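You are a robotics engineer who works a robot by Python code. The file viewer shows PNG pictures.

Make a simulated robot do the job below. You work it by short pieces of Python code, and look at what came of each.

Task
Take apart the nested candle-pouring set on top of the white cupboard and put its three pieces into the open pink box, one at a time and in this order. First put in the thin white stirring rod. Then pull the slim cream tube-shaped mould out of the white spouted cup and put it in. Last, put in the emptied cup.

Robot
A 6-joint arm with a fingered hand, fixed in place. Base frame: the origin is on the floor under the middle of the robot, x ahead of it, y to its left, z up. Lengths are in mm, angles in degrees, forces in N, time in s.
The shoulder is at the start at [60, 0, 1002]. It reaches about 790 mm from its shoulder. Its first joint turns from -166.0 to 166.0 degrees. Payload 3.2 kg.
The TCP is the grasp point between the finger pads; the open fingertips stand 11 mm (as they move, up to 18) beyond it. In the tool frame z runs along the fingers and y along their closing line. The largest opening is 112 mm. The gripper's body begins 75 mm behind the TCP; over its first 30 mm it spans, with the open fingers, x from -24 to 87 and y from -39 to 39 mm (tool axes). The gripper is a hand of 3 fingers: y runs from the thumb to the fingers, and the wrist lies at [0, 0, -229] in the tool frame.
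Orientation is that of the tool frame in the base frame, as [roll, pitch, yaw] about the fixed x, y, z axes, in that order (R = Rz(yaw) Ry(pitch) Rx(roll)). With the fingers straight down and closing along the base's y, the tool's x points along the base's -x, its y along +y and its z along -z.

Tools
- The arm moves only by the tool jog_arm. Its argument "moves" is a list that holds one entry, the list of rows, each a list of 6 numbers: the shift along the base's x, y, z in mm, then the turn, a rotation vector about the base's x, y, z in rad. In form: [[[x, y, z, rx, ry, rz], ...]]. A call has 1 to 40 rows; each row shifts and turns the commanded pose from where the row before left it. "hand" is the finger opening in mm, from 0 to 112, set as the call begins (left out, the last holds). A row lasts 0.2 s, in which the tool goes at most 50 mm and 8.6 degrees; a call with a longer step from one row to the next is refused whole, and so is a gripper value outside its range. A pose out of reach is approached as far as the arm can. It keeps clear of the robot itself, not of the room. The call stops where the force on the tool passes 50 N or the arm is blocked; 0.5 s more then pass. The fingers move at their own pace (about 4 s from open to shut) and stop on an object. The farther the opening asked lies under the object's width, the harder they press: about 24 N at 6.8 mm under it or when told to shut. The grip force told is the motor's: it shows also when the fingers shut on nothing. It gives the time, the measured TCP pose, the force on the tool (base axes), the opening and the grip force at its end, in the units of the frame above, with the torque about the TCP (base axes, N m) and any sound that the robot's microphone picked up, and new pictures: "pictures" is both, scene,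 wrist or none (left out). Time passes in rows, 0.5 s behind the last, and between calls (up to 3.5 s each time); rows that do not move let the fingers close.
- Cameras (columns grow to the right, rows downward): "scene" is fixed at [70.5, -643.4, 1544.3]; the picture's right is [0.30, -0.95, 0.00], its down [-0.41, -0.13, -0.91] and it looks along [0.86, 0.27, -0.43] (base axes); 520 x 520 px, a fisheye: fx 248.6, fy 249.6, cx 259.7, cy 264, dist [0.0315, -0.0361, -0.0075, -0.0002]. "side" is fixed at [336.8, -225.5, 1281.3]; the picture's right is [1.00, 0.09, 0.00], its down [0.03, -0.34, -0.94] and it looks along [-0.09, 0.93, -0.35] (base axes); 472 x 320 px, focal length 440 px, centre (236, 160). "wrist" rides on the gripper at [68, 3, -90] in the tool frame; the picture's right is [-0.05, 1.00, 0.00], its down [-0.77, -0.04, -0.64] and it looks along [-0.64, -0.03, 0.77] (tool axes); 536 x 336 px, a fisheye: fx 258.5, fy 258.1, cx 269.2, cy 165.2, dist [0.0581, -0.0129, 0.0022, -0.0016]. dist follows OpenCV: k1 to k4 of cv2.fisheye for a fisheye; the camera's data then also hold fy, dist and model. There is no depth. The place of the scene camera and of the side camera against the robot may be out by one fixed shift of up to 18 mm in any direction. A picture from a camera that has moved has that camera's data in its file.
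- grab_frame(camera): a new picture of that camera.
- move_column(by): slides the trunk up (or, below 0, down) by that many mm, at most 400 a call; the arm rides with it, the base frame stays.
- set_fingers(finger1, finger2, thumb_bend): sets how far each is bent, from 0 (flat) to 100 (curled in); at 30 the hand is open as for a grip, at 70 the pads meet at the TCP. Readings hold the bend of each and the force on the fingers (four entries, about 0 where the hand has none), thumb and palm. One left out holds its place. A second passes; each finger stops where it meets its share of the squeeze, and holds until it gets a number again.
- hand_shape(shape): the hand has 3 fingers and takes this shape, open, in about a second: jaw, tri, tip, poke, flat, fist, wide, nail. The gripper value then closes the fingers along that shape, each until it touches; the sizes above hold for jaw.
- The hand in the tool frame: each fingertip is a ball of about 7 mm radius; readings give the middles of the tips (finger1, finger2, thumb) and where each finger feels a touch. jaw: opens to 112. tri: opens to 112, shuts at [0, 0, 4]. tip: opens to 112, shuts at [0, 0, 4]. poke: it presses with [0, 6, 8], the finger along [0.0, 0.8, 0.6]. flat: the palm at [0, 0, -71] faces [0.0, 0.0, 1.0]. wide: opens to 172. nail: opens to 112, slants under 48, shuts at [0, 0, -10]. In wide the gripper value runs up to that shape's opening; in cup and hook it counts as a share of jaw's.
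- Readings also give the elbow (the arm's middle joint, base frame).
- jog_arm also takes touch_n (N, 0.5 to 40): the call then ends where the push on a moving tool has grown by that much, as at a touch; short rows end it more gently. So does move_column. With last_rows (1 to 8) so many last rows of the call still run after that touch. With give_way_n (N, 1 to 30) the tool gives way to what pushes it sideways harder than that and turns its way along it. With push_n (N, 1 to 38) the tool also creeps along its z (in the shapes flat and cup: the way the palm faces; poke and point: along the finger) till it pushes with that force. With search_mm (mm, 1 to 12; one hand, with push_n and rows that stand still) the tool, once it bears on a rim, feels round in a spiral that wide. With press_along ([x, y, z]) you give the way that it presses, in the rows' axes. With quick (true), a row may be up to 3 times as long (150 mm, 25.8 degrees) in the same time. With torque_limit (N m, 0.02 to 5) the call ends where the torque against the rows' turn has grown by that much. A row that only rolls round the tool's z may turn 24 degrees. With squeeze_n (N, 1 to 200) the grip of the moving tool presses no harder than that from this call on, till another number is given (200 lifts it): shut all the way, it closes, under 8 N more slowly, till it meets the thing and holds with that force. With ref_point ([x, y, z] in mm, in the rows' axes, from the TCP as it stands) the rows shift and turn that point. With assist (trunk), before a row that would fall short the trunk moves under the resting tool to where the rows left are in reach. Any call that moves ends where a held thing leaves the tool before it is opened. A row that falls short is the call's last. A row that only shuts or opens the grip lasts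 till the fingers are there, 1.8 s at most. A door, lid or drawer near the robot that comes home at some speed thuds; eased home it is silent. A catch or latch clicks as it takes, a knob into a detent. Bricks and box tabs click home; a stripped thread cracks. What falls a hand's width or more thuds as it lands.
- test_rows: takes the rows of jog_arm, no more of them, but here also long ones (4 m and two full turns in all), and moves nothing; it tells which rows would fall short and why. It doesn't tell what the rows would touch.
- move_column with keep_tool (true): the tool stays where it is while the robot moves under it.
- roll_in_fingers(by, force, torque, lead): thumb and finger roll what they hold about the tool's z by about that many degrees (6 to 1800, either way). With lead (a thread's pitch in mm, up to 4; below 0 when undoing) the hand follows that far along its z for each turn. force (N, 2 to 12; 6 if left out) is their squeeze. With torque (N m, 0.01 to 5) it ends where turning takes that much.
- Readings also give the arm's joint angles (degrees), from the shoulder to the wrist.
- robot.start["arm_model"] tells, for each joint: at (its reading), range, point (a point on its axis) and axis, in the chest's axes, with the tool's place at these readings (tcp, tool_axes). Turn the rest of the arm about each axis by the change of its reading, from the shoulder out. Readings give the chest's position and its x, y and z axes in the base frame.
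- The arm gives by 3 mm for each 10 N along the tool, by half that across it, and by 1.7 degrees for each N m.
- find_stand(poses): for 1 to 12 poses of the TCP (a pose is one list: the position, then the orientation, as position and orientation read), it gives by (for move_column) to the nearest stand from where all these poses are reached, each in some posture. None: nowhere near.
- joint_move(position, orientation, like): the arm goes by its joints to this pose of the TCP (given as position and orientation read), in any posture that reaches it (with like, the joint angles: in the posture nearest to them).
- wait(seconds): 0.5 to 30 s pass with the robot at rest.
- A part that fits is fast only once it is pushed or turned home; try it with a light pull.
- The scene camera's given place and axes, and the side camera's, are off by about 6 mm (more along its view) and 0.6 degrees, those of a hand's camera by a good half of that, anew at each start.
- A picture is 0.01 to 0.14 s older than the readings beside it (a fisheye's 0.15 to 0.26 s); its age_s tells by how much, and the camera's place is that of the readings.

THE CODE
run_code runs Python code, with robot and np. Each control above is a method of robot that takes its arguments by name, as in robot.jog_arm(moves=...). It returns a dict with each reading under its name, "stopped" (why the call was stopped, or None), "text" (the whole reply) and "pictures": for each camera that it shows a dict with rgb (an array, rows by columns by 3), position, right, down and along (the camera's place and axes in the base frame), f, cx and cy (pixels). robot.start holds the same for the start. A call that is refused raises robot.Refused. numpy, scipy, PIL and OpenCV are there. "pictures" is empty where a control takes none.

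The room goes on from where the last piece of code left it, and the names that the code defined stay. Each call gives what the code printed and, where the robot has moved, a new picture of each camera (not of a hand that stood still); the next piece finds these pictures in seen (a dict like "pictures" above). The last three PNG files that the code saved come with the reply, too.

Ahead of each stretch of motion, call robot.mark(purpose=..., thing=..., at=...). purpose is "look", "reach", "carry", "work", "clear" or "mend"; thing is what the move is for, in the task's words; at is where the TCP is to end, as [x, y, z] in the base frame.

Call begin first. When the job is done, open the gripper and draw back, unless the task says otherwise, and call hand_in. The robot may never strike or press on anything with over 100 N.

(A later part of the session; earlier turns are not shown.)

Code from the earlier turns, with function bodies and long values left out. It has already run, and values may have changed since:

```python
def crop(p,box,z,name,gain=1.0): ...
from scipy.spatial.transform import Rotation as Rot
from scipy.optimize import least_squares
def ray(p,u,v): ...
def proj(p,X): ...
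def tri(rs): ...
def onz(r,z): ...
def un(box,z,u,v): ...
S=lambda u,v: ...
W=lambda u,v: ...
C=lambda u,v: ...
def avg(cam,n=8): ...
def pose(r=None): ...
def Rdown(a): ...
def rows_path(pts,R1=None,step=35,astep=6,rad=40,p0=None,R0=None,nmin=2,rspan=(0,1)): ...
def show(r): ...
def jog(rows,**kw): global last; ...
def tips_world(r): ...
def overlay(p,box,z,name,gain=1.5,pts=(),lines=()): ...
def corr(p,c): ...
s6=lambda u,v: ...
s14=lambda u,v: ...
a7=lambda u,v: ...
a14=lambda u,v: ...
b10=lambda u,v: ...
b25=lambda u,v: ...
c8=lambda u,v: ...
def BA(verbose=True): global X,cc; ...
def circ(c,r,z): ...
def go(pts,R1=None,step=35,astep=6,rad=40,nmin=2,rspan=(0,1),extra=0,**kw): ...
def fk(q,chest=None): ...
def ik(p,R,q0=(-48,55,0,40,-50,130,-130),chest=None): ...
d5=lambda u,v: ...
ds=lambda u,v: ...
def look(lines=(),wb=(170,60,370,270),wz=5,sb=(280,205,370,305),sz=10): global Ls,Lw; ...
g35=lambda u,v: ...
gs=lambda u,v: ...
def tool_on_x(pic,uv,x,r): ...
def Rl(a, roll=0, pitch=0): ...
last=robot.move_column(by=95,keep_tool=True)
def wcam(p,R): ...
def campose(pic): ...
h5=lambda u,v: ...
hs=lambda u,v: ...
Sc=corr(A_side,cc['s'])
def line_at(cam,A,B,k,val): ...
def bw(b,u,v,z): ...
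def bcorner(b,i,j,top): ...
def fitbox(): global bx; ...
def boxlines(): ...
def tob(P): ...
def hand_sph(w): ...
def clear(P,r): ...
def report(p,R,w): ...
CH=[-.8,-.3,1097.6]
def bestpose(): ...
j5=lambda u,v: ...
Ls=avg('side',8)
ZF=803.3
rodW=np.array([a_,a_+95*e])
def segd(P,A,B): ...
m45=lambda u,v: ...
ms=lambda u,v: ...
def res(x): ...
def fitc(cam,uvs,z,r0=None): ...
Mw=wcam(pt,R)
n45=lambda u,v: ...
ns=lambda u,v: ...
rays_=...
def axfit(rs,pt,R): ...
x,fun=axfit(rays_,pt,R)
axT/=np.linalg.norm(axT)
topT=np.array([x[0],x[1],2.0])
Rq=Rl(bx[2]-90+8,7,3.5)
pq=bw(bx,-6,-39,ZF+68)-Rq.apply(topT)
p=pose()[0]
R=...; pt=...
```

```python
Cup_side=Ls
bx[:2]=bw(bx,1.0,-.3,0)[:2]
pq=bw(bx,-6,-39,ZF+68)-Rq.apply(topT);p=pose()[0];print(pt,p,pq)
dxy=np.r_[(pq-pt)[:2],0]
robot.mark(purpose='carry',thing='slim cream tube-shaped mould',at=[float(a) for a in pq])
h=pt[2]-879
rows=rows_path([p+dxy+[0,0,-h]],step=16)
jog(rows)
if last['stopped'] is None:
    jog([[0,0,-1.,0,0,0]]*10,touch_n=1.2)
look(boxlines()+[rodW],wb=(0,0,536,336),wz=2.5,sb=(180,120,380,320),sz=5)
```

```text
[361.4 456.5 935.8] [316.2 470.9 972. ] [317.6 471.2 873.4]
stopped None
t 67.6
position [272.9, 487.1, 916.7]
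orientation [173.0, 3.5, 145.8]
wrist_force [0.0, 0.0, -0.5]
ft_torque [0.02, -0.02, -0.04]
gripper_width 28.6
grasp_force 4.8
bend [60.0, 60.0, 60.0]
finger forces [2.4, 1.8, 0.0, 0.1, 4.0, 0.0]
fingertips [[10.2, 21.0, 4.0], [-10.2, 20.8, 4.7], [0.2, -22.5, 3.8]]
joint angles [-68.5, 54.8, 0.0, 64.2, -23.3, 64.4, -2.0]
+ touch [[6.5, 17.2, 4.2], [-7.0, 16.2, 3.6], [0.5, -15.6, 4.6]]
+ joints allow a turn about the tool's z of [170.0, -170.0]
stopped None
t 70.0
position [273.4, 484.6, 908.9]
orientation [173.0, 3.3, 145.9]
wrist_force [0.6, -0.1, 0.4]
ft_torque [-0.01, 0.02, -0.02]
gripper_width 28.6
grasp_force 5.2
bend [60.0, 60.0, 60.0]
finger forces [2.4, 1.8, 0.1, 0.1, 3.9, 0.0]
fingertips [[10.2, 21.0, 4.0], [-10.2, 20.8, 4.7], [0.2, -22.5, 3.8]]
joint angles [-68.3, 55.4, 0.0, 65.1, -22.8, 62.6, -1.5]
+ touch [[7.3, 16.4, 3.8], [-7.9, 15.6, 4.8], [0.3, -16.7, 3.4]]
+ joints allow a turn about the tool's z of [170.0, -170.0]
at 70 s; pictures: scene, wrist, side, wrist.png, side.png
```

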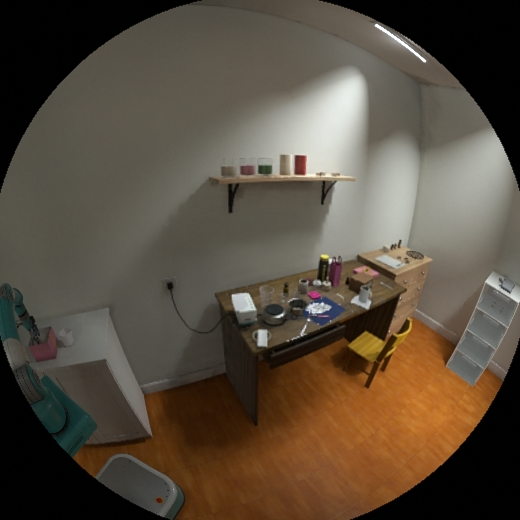

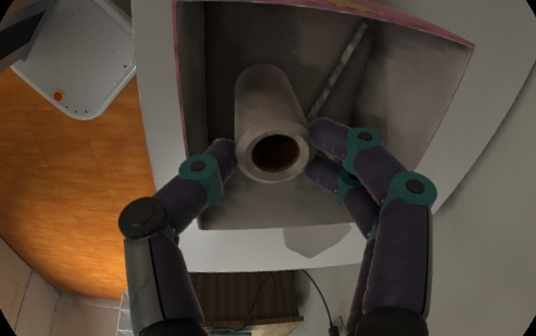

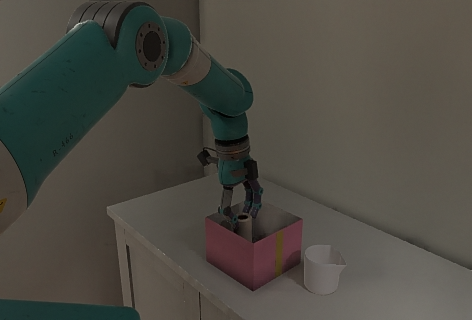

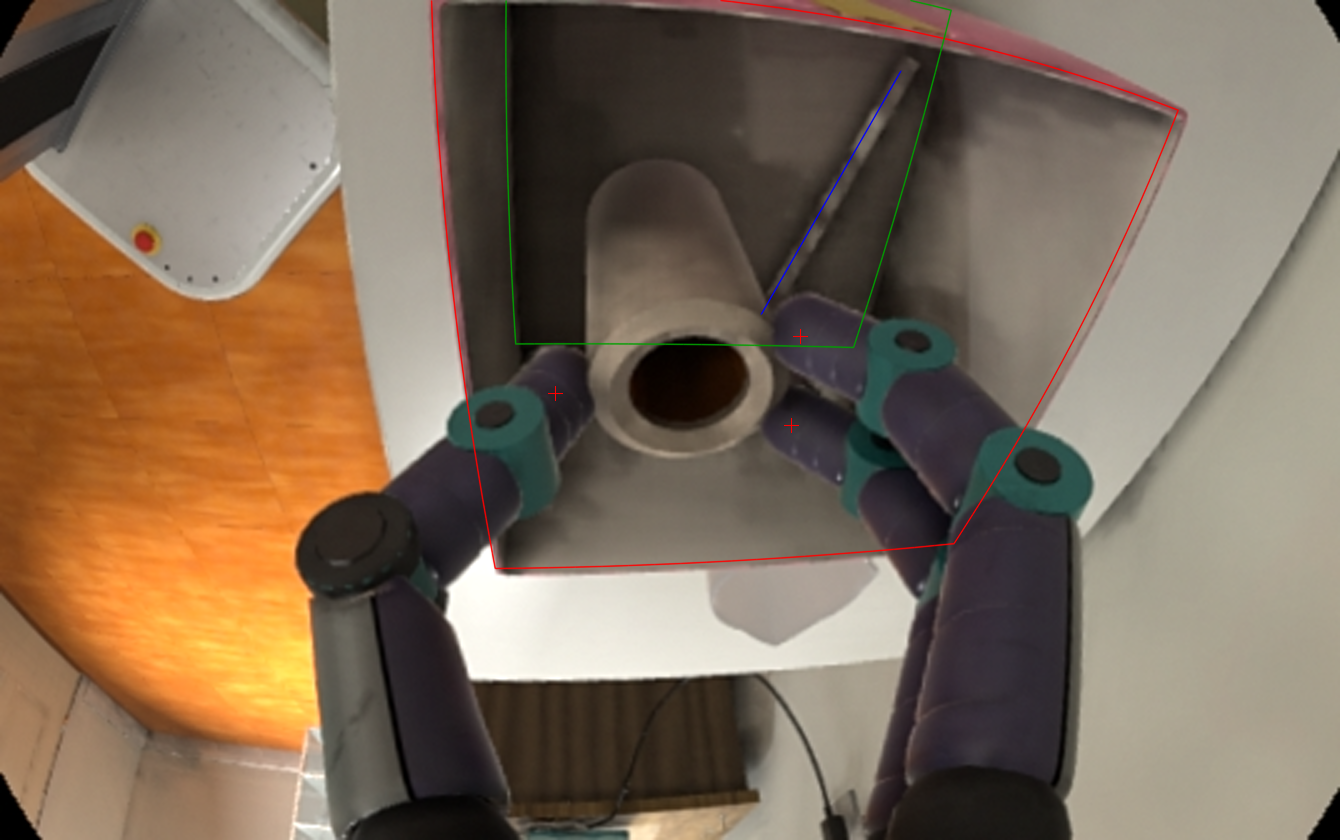

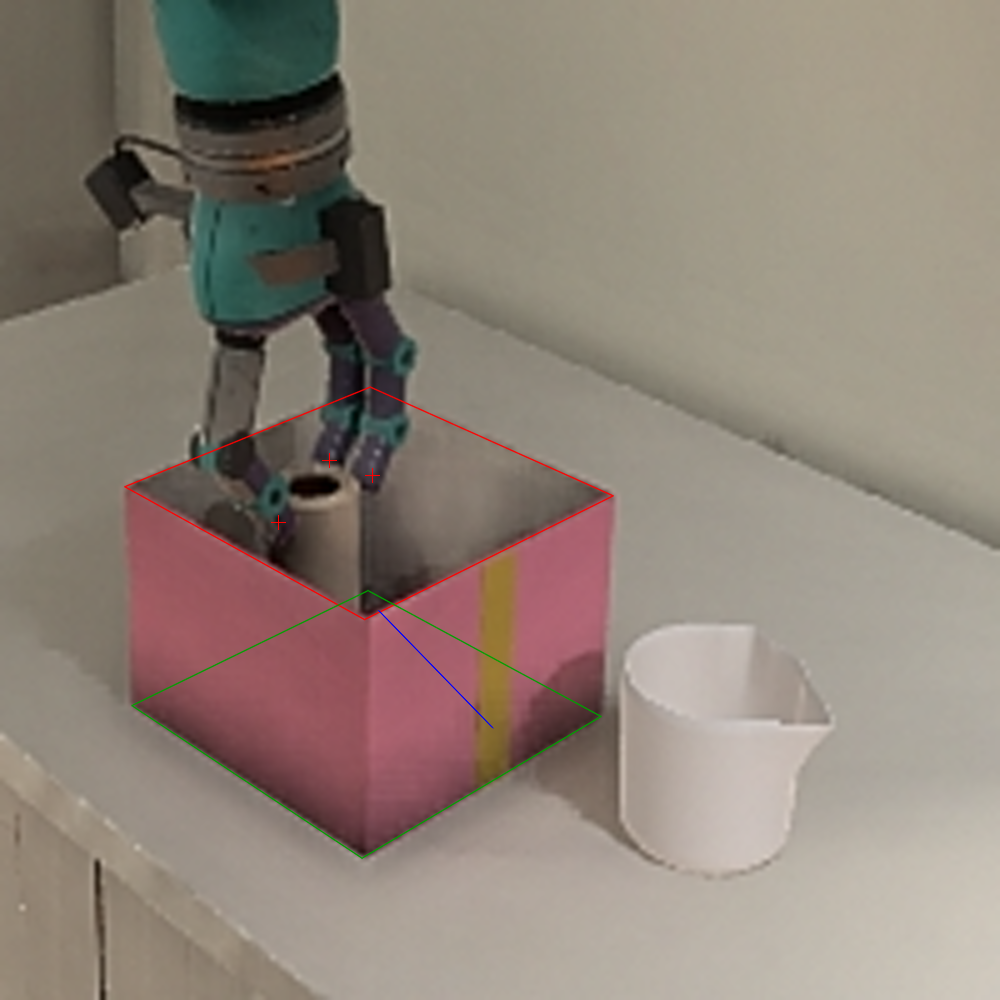

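```python
def bestpose():
    p,R=pose();p2,R2=campose(robot.grab_frame(camera='wrist')['pictures']['wrist'])
    assert np.linalg.norm(p-p2)<6
    return (p+p2)/2,Rot.concatenate([R,R2]).mean()
pt,R=bestpose();p=pose()[0];Nc=wcam(pt,R);print(pt,tob(pt))
for nm,u in [('far-left',(1185,114)),('near-left',(437,0)),('near-right',(499,573)),('right',(900,553)),('far',(1040,418)),('near',(470,385))]: print(nm,tob(onz(ray(Nc,*b25(*u)),897)))
ra_=onz(ray(Nc,*b25(911,62)),806);rb_=onz(ray(Nc,*b25(778,292)),806);rodW=np.array([ra_+(rb_-ra_)/np.linalg.norm(rb_-ra_)*95,ra_]);rodB=tob(rodW)[:,:2];print(rodB)
robot.mark(purpose='mend',thing='slim cream tube-shaped mould',at=[float(a) for a in pq])
e=p-pt
if go([np.r_[pq[:2],893]+e,np.r_[pq[:2],878]+e],step=11,rad=12) and last['stopped'] is None:
    robot.mark(purpose='carry',thing='slim cream tube-shaped mould',at=[float(a) for a in pq])
    jog([[0,0,-1.,0,0,0]]*9,touch_n=1.2)
look(boxlines()+[rodW],wb=(0,0,536,336),wz=2.5,sb=(180,120,380,320),sz=5)
```

```text
[273.  485.5 908.3] [[-25.5   2.  908.3]]
far-left [[ 68.   63.7 897. ]]
near-left [[-64.8  62.5 897. ]]
near-right [[-64.8 -69.3 897. ]]
right [[ 47.9 -69.4 897. ]]
far [[ 68.8 -16.2 897. ]]
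near [[-64.6  -6.  897. ]]
[[ 24.5 -44.9]
 [ 52.9  45.8]]
9 every row is in reach
stopped None
t 72.2
position [316.6, 472.4, 876.4]
orientation [173.0, 3.3, 145.9]
wrist_force [-0.2, -0.7, -0.5]
ft_torque [0.0, -0.02, -0.01]
gripper_width 28.6
grasp_force 5.1
bend [60.0, 60.0, 60.0]
finger forces [2.5, 1.8, 0.0, 0.1, 4.0, 0.1]
fingertips [[10.2, 21.0, 4.0], [-10.2, 20.8, 4.7], [0.2, -22.5, 3.8]]
joint angles [-63.2, 60.0, 0.0, 62.9, -21.2, 59.2, -5.6]
+ touch [[6.5, 17.4, 3.4], [-8.4, 16.4, 4.4], [-0.3, -16.2, 4.3]]
+ joints allow a turn about the tool's z of [170.0, -160.0]
stopped stopped in row 8: the force on the tool changed by as much as was asked; the commanded pose now lies on the row's line, as far along as the tool got
t 74.3
position [318.1, 471.6, 872.2]
orientation [173.0, 3.3, 145.9]
wrist_force [0.2, -0.1, -0.4]
ft_torque [-0.04, 0.03, 0.01]
gripper_width 28.5
grasp_force 4.9
bend [60.0, 60.0, 60.0]
finger forces [2.5, 1.9, 0.0, 0.0, 4.2, 0.0]
fingertips [[10.2, 21.0, 4.0], [-10.2, 20.8, 4.7], [0.2, -22.5, 3.8]]
joint angles [-63.0, 60.6, 0.0, 62.7, -21.1, 58.8, -5.6]
+ touch [[6.9, 17.2, 4.0], [-7.5, 16.5, 4.3], [-0.2, -16.1, 4.4]]
+ joints allow a turn about the tool's z of [170.0, -160.0]
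+ stopped in row 8 the force on the tool changed by as much as was asked; the commanded pose now lies on the row's line, as far along as the tool got
at 74 s; pictures: scene, wrist, side, wrist.png, side.png
```

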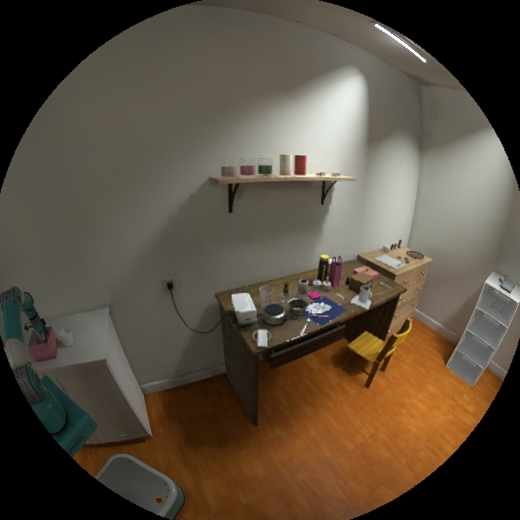

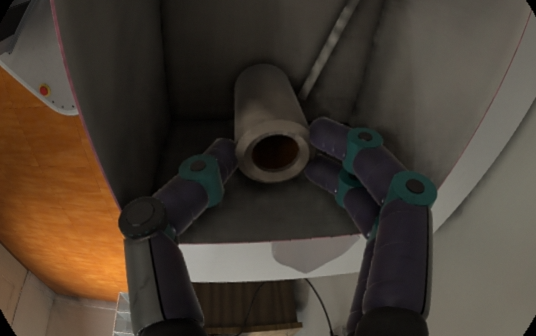

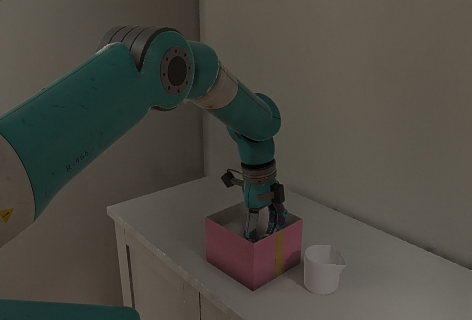

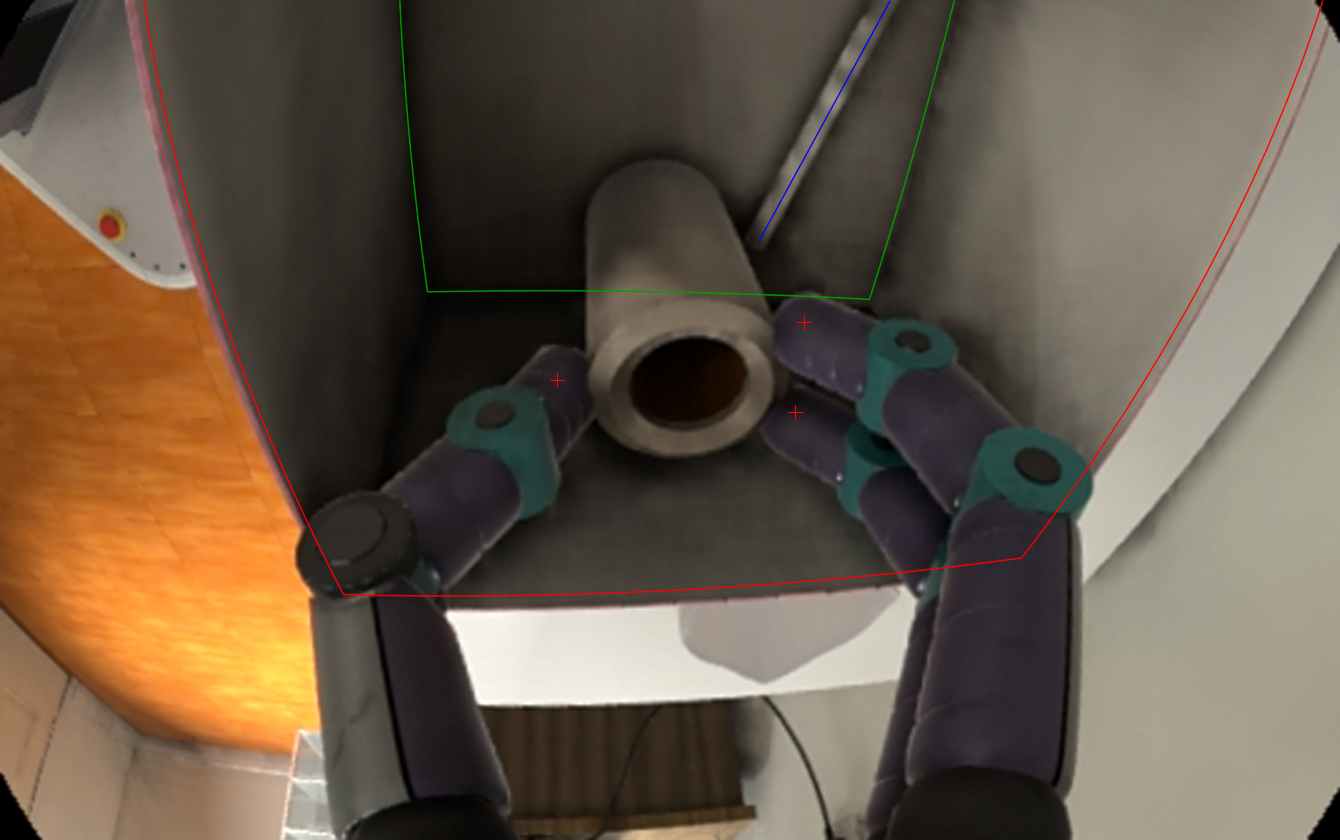

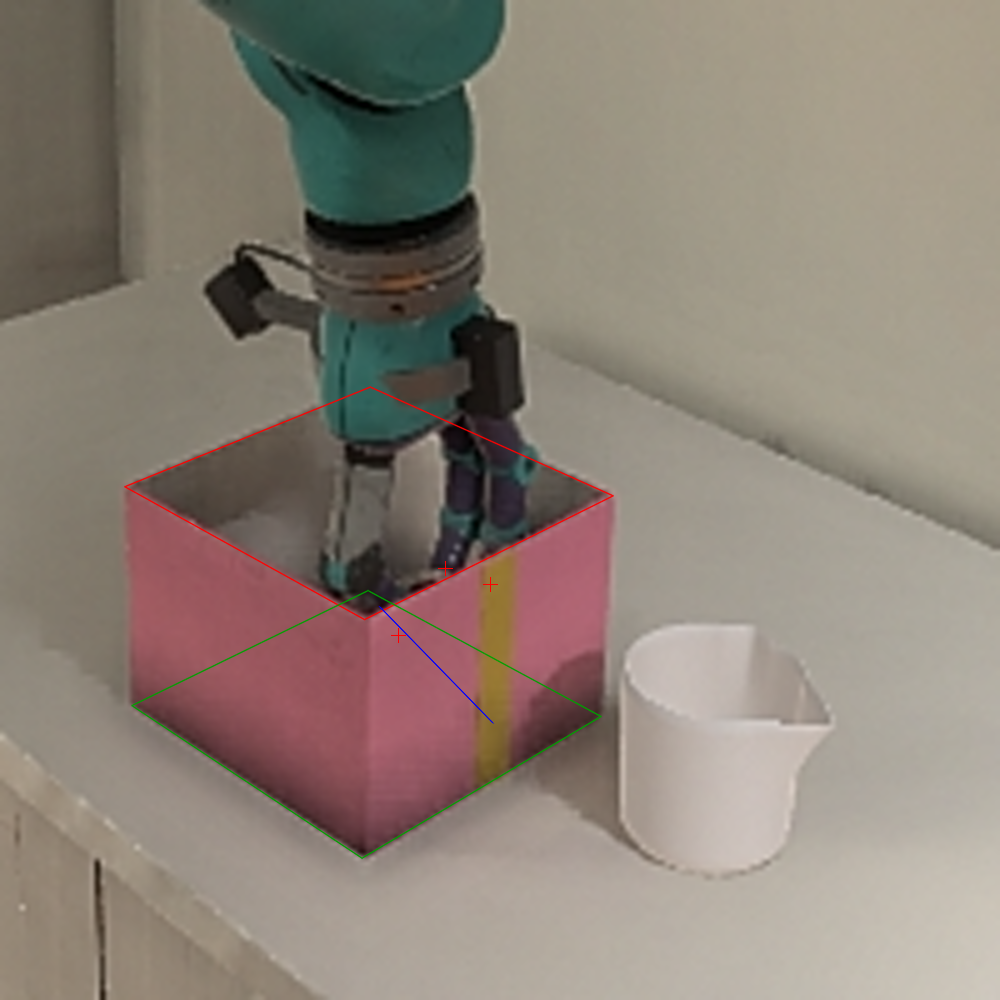

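```python
robot.mark(purpose='clear',thing='slim cream tube-shaped mould',at=[float(a) for a in pose()[0]])
jog([[0.]*6]*2,hand=39)
Lw=avg('wrist',5);Ls=avg('side',8);pt,R=bestpose();Oc=wcam(pt,R);Oc['rgb']=Lw['rgb'];print(pt)
mB=bw(bx,-6,-39,0)
overlay(Oc,(150,30,400,280),4,'wrist.png',1.9,lines=[circ(mB,17.5,ZF),circ(mB,17.5,869.5)])
c4=np.array([413.8,438.3])
overlay(corr(Ls,cc['s']),(295,235,355,300),15,'side.png',1.8,lines=[circ(c4,32,864.7),circ(c4,30,803)])
```

```text
stopped None
t 75.5
position [318.1, 471.7, 872.3]
orientation [173.0, 3.3, 145.9]
wrist_force [-0.2, 0.3, -0.2]
ft_torque [-0.03, 0.01, -0.01]
gripper_width 37.5
grasp_force 0.1
bend [57.0, 56.0, 57.0]
finger forces [0.0, 0.1, 0.1, 0.0, 0.0, 0.0]
fingertips [[9.5, 25.6, 3.8], [-10.8, 25.6, 4.2], [-0.3, -26.4, 3.0]]
joint angles [-63.0, 60.6, 0.0, 62.7, -21.1, 58.8, -5.6]
+ mean force [0.09, -0.04, -0.06]
+ joints allow a turn about the tool's z of [170.0, -160.0]
[318.5 471.7 872.2]
at 76 s; pictures: scene, wrist, side, wrist.png, side.png
```

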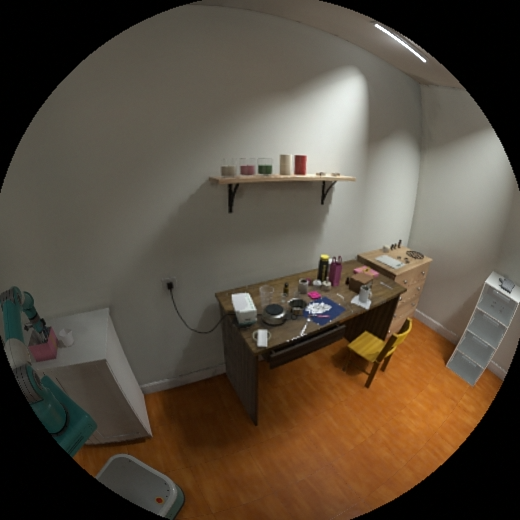

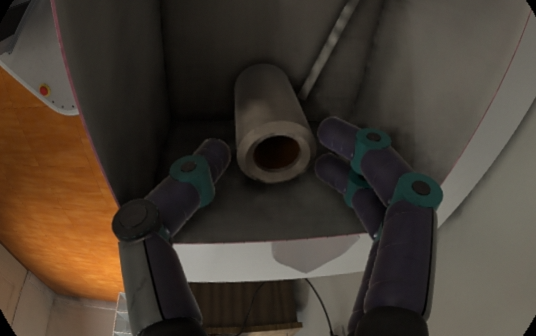

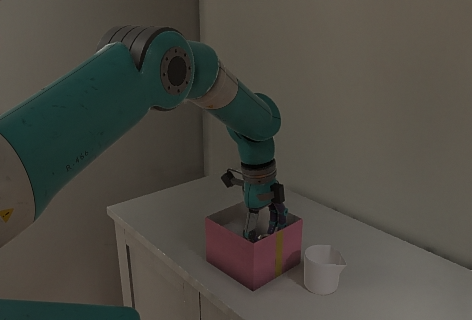

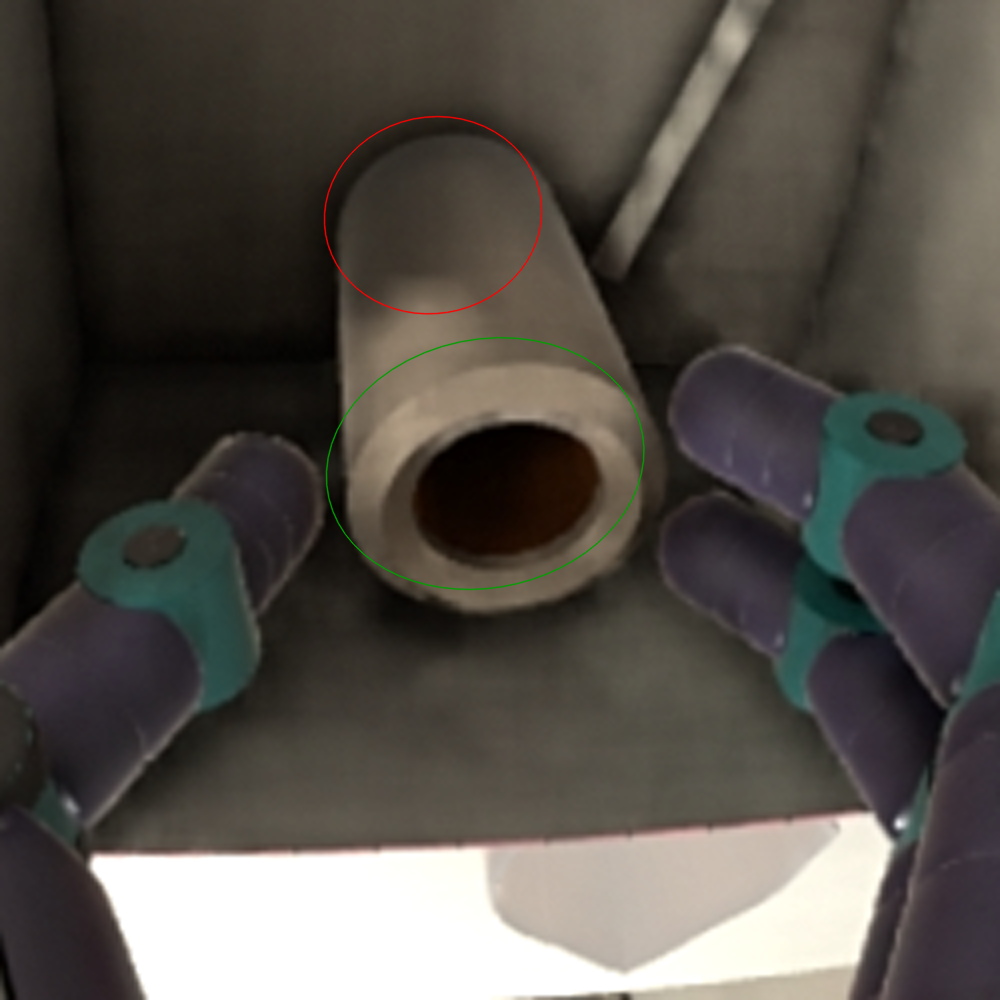

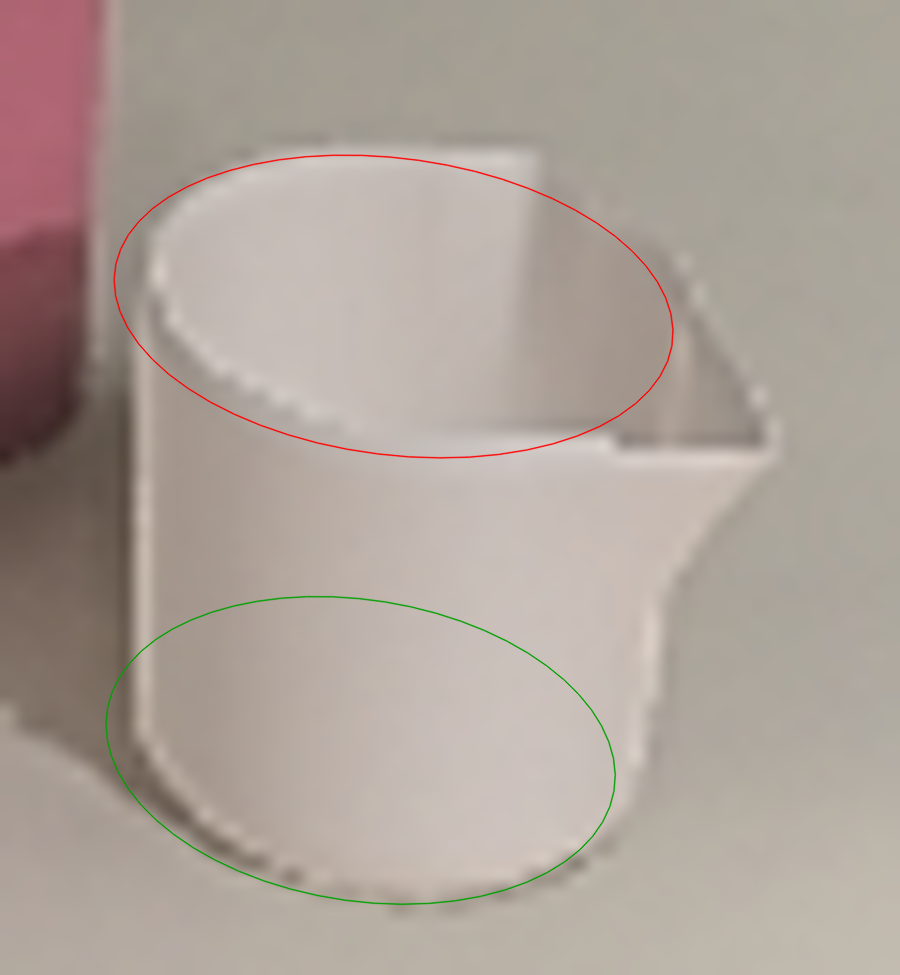

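```python
o4=lambda u,v:un((150,30),4,u,v);os_=lambda u,v:un((295,235),15,u,v)
mW=fitc(Oc,[o4(*u) for u in [(348,500),(665,480),(500,612),(520,362),(400,400),(600,570),(400,585)]],869);print('mould',mW,tob(np.r_[mW[:2],0]))
sp,e=tri([ray(Oc,*o4(625,973)),ray(Sc,*os_(778,452))]);bu,e2=tri([ray(Oc,*o4(838,828)),ray(Sc,*os_(537,150))])
c4=fitc(Sc,[os_(*u) for u in [(142,285),(180,200),(280,150),(200,375),(320,430),(450,450),(680,260)]],864.7,32);print(sp,e,bu,e2,c4)
sa=np.degrees(np.arctan2(*(sp[:2]-c4[:2])[::-1]));print('spout dir',sa,'bump',np.degrees(np.arctan2(*(bu[:2]-c4[:2])[::-1])))
Rc=Rl(sa+2,5,0);tc_=np.r_[c4[:2],852.5]-Rc.apply([0,.3,5]);pre=tc_+[0,0,38];print(tc_,ik(tc_,Rc,chest=CH))
p=pose()[0]
if np.linalg.norm(c4[:2]-[416.8,439.5])<4 and -45<sa<-28:
    robot.mark(purpose='clear',thing='slim cream tube-shaped mould',at=[float(a) for a in p+[0,0,45]])
    go([p+[0,0,45]],step=22)
    robot.mark(purpose='reach',thing='white spouted cup',at=[float(a) for a in tc_])
    p=pose()[0]
    if last['stopped'] is None and go([np.r_[p[:2],938],np.r_[pre[:2],935],pre],Rc,step=26,rad=25,hand=78):
        look([circ(c4,32,864.7)],wb=(110,10,440,250),wz=3.5,sb=(270,195,370,305))
```

```text
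mould [320.9 472.   18. ] [[ -3.2 -42.5   0. ]]
[454.3 410.1 865.5] [np.float64(0.453897542504098), np.float64(0.4538975425041234)] [433.8 470.7 865.9] [np.float64(0.19877390997297778), np.float64(0.19877390997266495)] [417.1 440.2  32.3]
spout dir -39.01439404078288 bump 61.268999033082
[416.7 439.6 857.5] (array([-50.8,  72.7,   0. ,  39.6, -20.4,  73.8, -22.8]), 0.0)
4 every row is in reach
stopped None
t 76.7
position [317.4, 471.1, 919.0]
orientation [173.0, 3.3, 145.9]
wrist_force [1.1, 0.0, 0.9]
ft_torque [0.01, 0.03, 0.0]
gripper_width 37.6
grasp_force 0.1
bend [57.0, 56.0, 57.0]
finger forces [0.0, 0.0, 0.0, 0.0, 0.0, 0.0]
fingertips [[9.5, 25.6, 3.8], [-10.8, 25.6, 4.2], [-0.3, -26.4, 3.0]]
joint angles [-63.1, 56.0, 0.0, 61.4, -22.9, 65.8, -8.4]
+ joints allow a turn about the tool's z of [180.0, -160.0]
9 every row is in reach
stopped None
t 79.0
position [416.8, 440.8, 894.6]
orientation [174.7, 0.1, 142.8]
wrist_force [0.2, 0.5, -0.1]
ft_torque [0.02, 0.01, -0.01]
gripper_width 76.8
grasp_force 0.1
bend [42.0, 42.0, 43.0]
finger forces [0.0, 0.1, 0.1, 0.0, 0.0, 0.0]
fingertips [[10.1, 45.1, 3.1], [-10.2, 46.1, 3.8], [0.0, -45.9, 4.1]]
joint angles [-50.9, 68.4, 0.0, 40.4, -21.8, 77.8, -24.0]
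+ joints allow a turn about the tool's z of [190.0, -140.0]
at 79 s; pictures: scene, wrist, side, wrist.png, side.png
```

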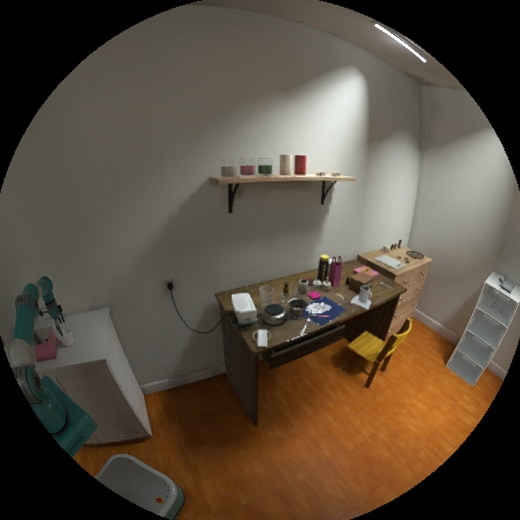

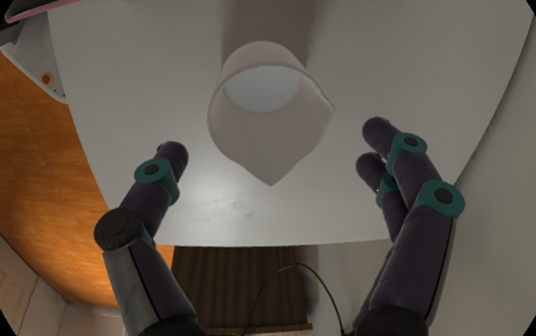

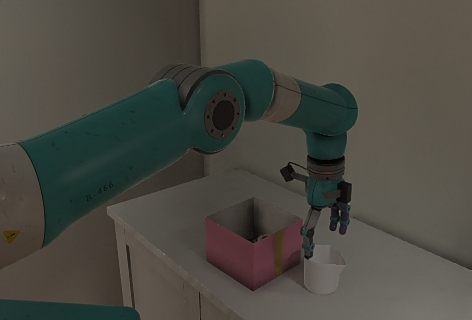

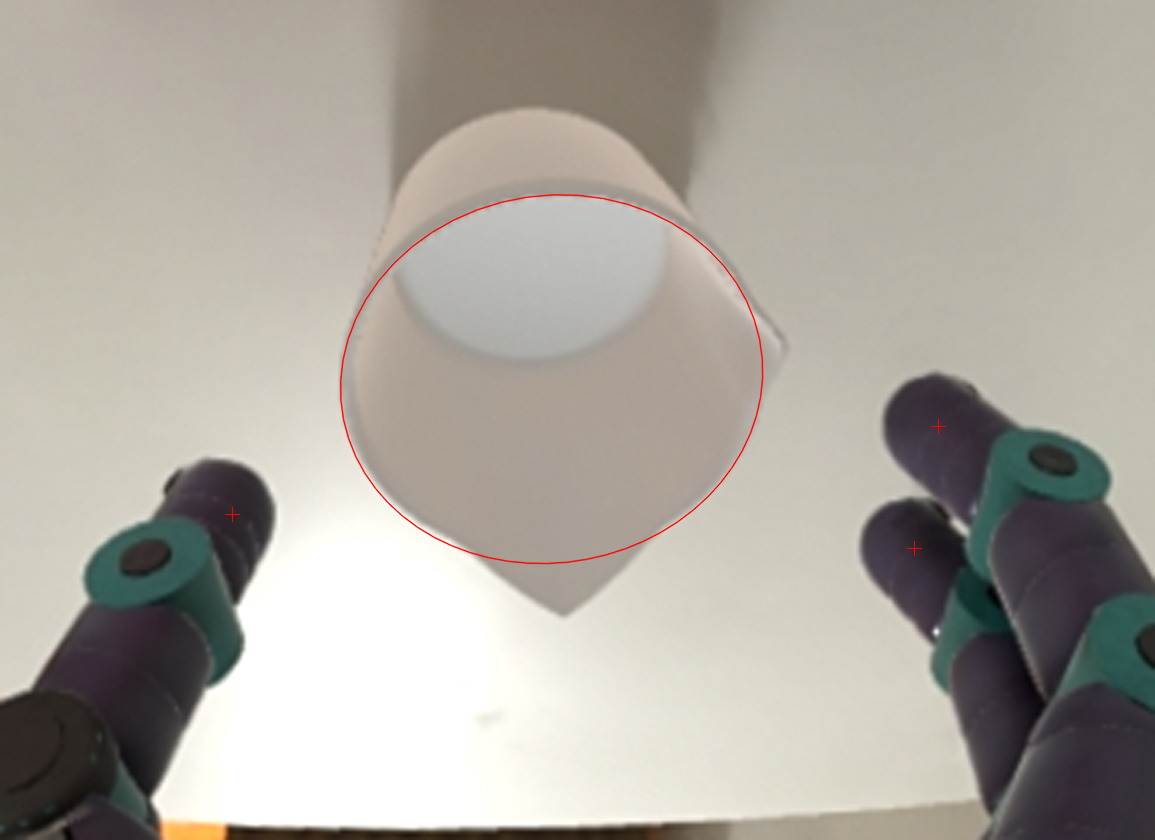

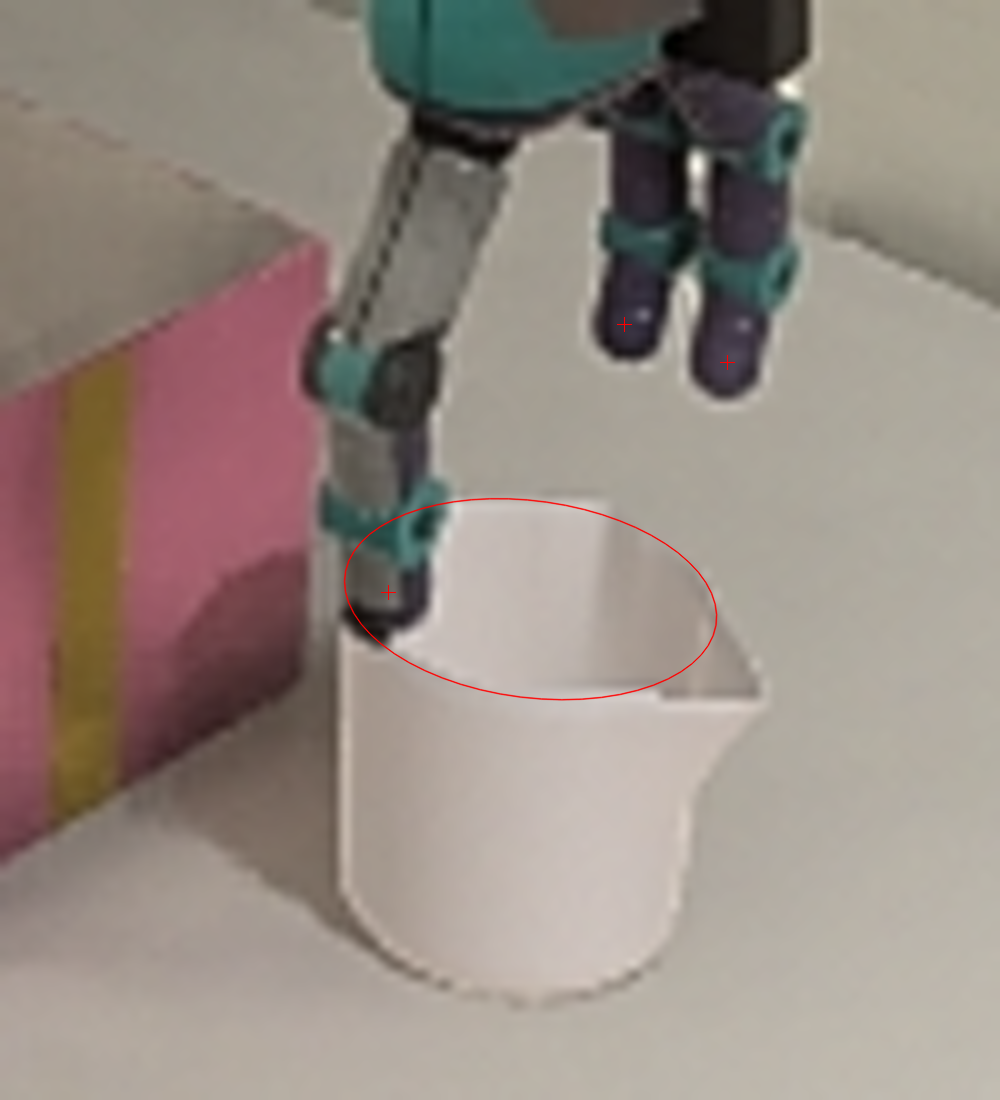

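```python
pt,R=bestpose();p=pose()[0];Pc=wcam(pt,R);q35=lambda u,v:un((110,10),3.5,u,v)
c5=fitc(Pc,[q35(*u) for u in [(340,380),(365,283),(440,213),(550,180),(660,203),(372,478),(425,525),(735,460),(690,510)]],864.7);print(c5)
c5[:2]=.7*c5[:2]+.3*c4[:2]
tc_=np.r_[c5[:2],852.5]-R.apply([0,.3,4.5]);print(tc_,pt)
robot.mark(purpose='reach',thing='white spouted cup',at=[float(a) for a in tc_])
if go([p+tc_-pt],step=12,hand=73,touch_n=3) and last['stopped'] is None:
    jog([[0.]*6]*4,hand=52,squeeze_n=7)
look([circ(c5,32,864.7)],wb=(110,40,440,280),wz=3.5,sb=(270,195,370,305))
```

```text
[416.6 441.3  32.5]
[416.3 440.4 857. ] [416.6 440.8 894. ]
5 every row is in reach
stopped None
t 81.0
position [414.9, 439.9, 855.4]
orientation [174.6, 0.1, 142.8]
wrist_force [0.3, 0.1, 0.4]
ft_torque [-0.06, 0.0, -0.01]
gripper_width 72.9
grasp_force 0.0
bend [44.0, 44.0, 44.0]
finger forces [0.0, 0.0, 0.0, 0.0, 0.0, 0.1]
fingertips [[9.8, 42.4, 3.9], [-11.0, 43.6, 3.8], [0.1, -43.9, 4.0]]
joint angles [-50.9, 71.9, 0.0, 41.7, -19.7, 71.8, -21.9]
+ joints allow a turn about the tool's z of [190.0, -150.0]
stopped None
t 82.8
position [414.7, 439.9, 855.2]
orientation [174.6, 0.1, 142.8]
wrist_force [-0.1, -0.9, 0.0]
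ft_torque [0.04, -0.01, 0.01]
gripper_width 56.9
grasp_force 7.2
bend [51.0, 50.0, 49.0]
finger forces [3.5, 3.5, 0.0, 0.0, 6.9, 0.0]
fingertips [[10.0, 33.8, 3.8], [-10.1, 35.7, 3.4], [0.2, -37.1, 4.4]]
joint angles [-51.0, 72.0, 0.0, 41.7, -19.7, 71.8, -21.9]
+ mean force [0.08, -0.05, -0.07]
+ touch [[9.9, 29.0, 3.8], [-9.3, 29.1, 4.1], [-0.9, -31.9, 4.1]]
+ joints allow a turn about the tool's z of [190.0, -150.0]
at 83 s; pictures: scene, wrist, side, wrist.png, side.png
```

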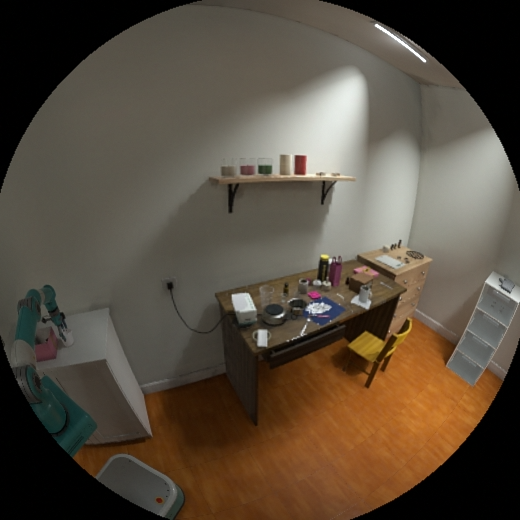

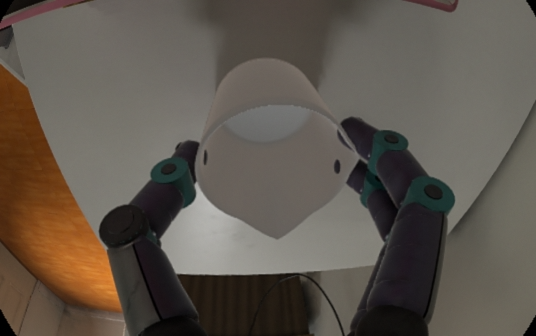

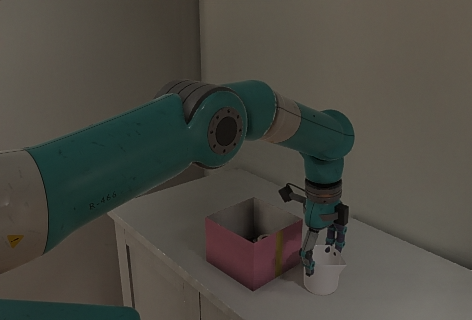

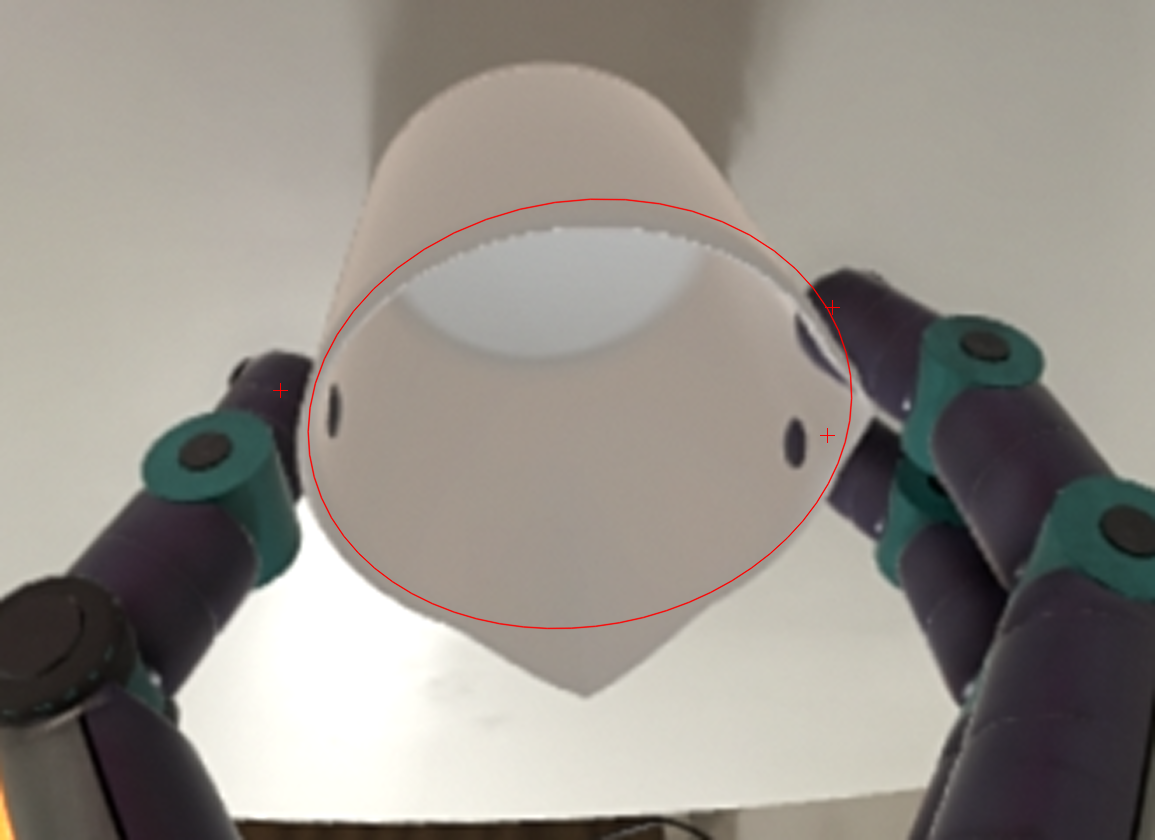

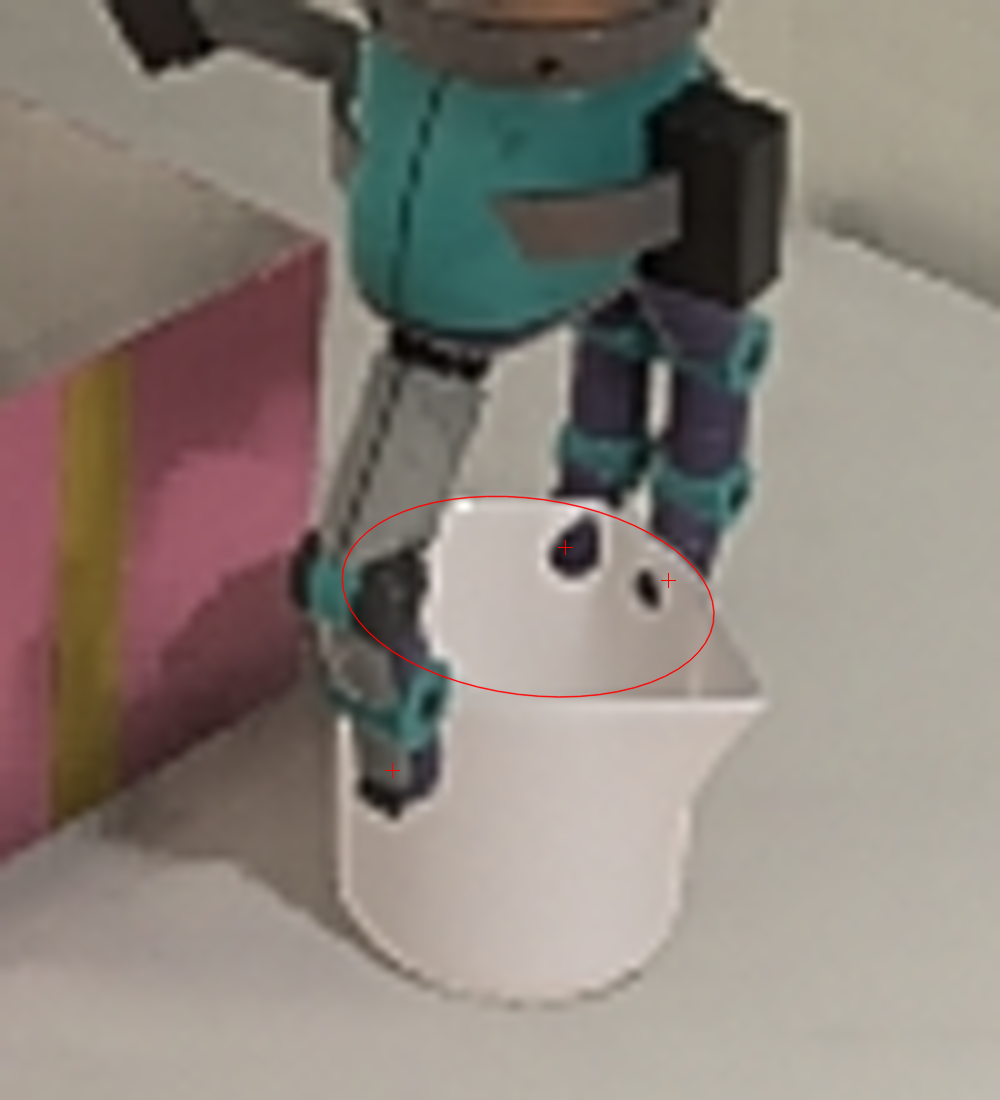

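```python
pt,R=bestpose();p=pose()[0];zg=pt[2];print(pt)
bx[:2]=bw(bx,.7,-1.5,0)[:2]
Rz_=Rl(bx[2]-90+12,5.3,0);cupB=bw(bx,2,23.5,0)
pc=np.r_[cupB[:2],0]-Rz_.apply([0,-.6,4]);pc[2]=zg+2.5
print(pc,report(pc,Rz_,58),report(pc,Rz_,66),'rod',segd(cupB[:2],*rodW[:,:2])-34.5,'mould',np.linalg.norm(cupB[:2]-mW[:2])-49.5)
print([round(float(clear(pc+[0,0,dz]+Rz_.apply(hand_sph(66)[:,:3]),hand_sph(66)[:,3])[0].min()),1) for dz in range(0,60,10)])
robot.mark(purpose='carry',thing='white spouted cup',at=[float(a) for a in pc])
if go([np.r_[p[:2]-[2,4],980],np.r_[pc[:2],980],np.r_[pc[:2],962]],Rz_,step=30,rad=28,rspan=(.25,1)):
    look(boxlines()+[circ(cupB,32,ZF),rodW,circ(mW,17.5,869)],wb=(0,0,536,336),wz=2.5,sb=(180,120,380,320),sz=5)
```

```text
[415.6 440.3 855.4]
[277.4 520.1 857.9] wall [ 5.8 10.3 10.6] at [[0.0, -46.0, -43.0], [0.0, -44.0, -36.0], [-10.0, 42.0, -16.0]] lowest 843.5 wall [4.7 8.1 8.8] at [[0.0, -47.0, -43.0], [-10.0, 45.0, -17.0], [0.0, -46.0, -37.0]] lowest 843.1 rod [6.3] mould 15.29827144627913
[4.7, 7.4, 8.2, 10.8, 12.4, 15.5]
15 every row is in reach
stopped None
t 86.3
position [279.1, 520.2, 963.1]
orientation [175.2, -0.2, 149.7]
wrist_force [-0.2, 0.4, -0.2]
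ft_torque [-0.01, 0.0, -0.02]
gripper_width 57.0
grasp_force 7.0
bend [51.0, 50.0, 49.0]
finger forces [3.5, 3.5, 0.0, 0.0, 6.8, 0.0]
fingertips [[10.0, 33.8, 3.8], [-10.1, 35.7, 3.4], [0.2, -37.1, 4.4]]
joint angles [-67.3, 64.6, 0.0, 33.7, -27.7, 91.8, -19.6]
+ touch [[9.1, 29.2, 3.5], [-8.1, 30.0, 4.4], [-0.7, -32.8, 3.7]]
+ joints allow a turn about the tool's z of [190.0, -150.0]
at 86 s; pictures: scene, wrist, side, wrist.png, side.png
```

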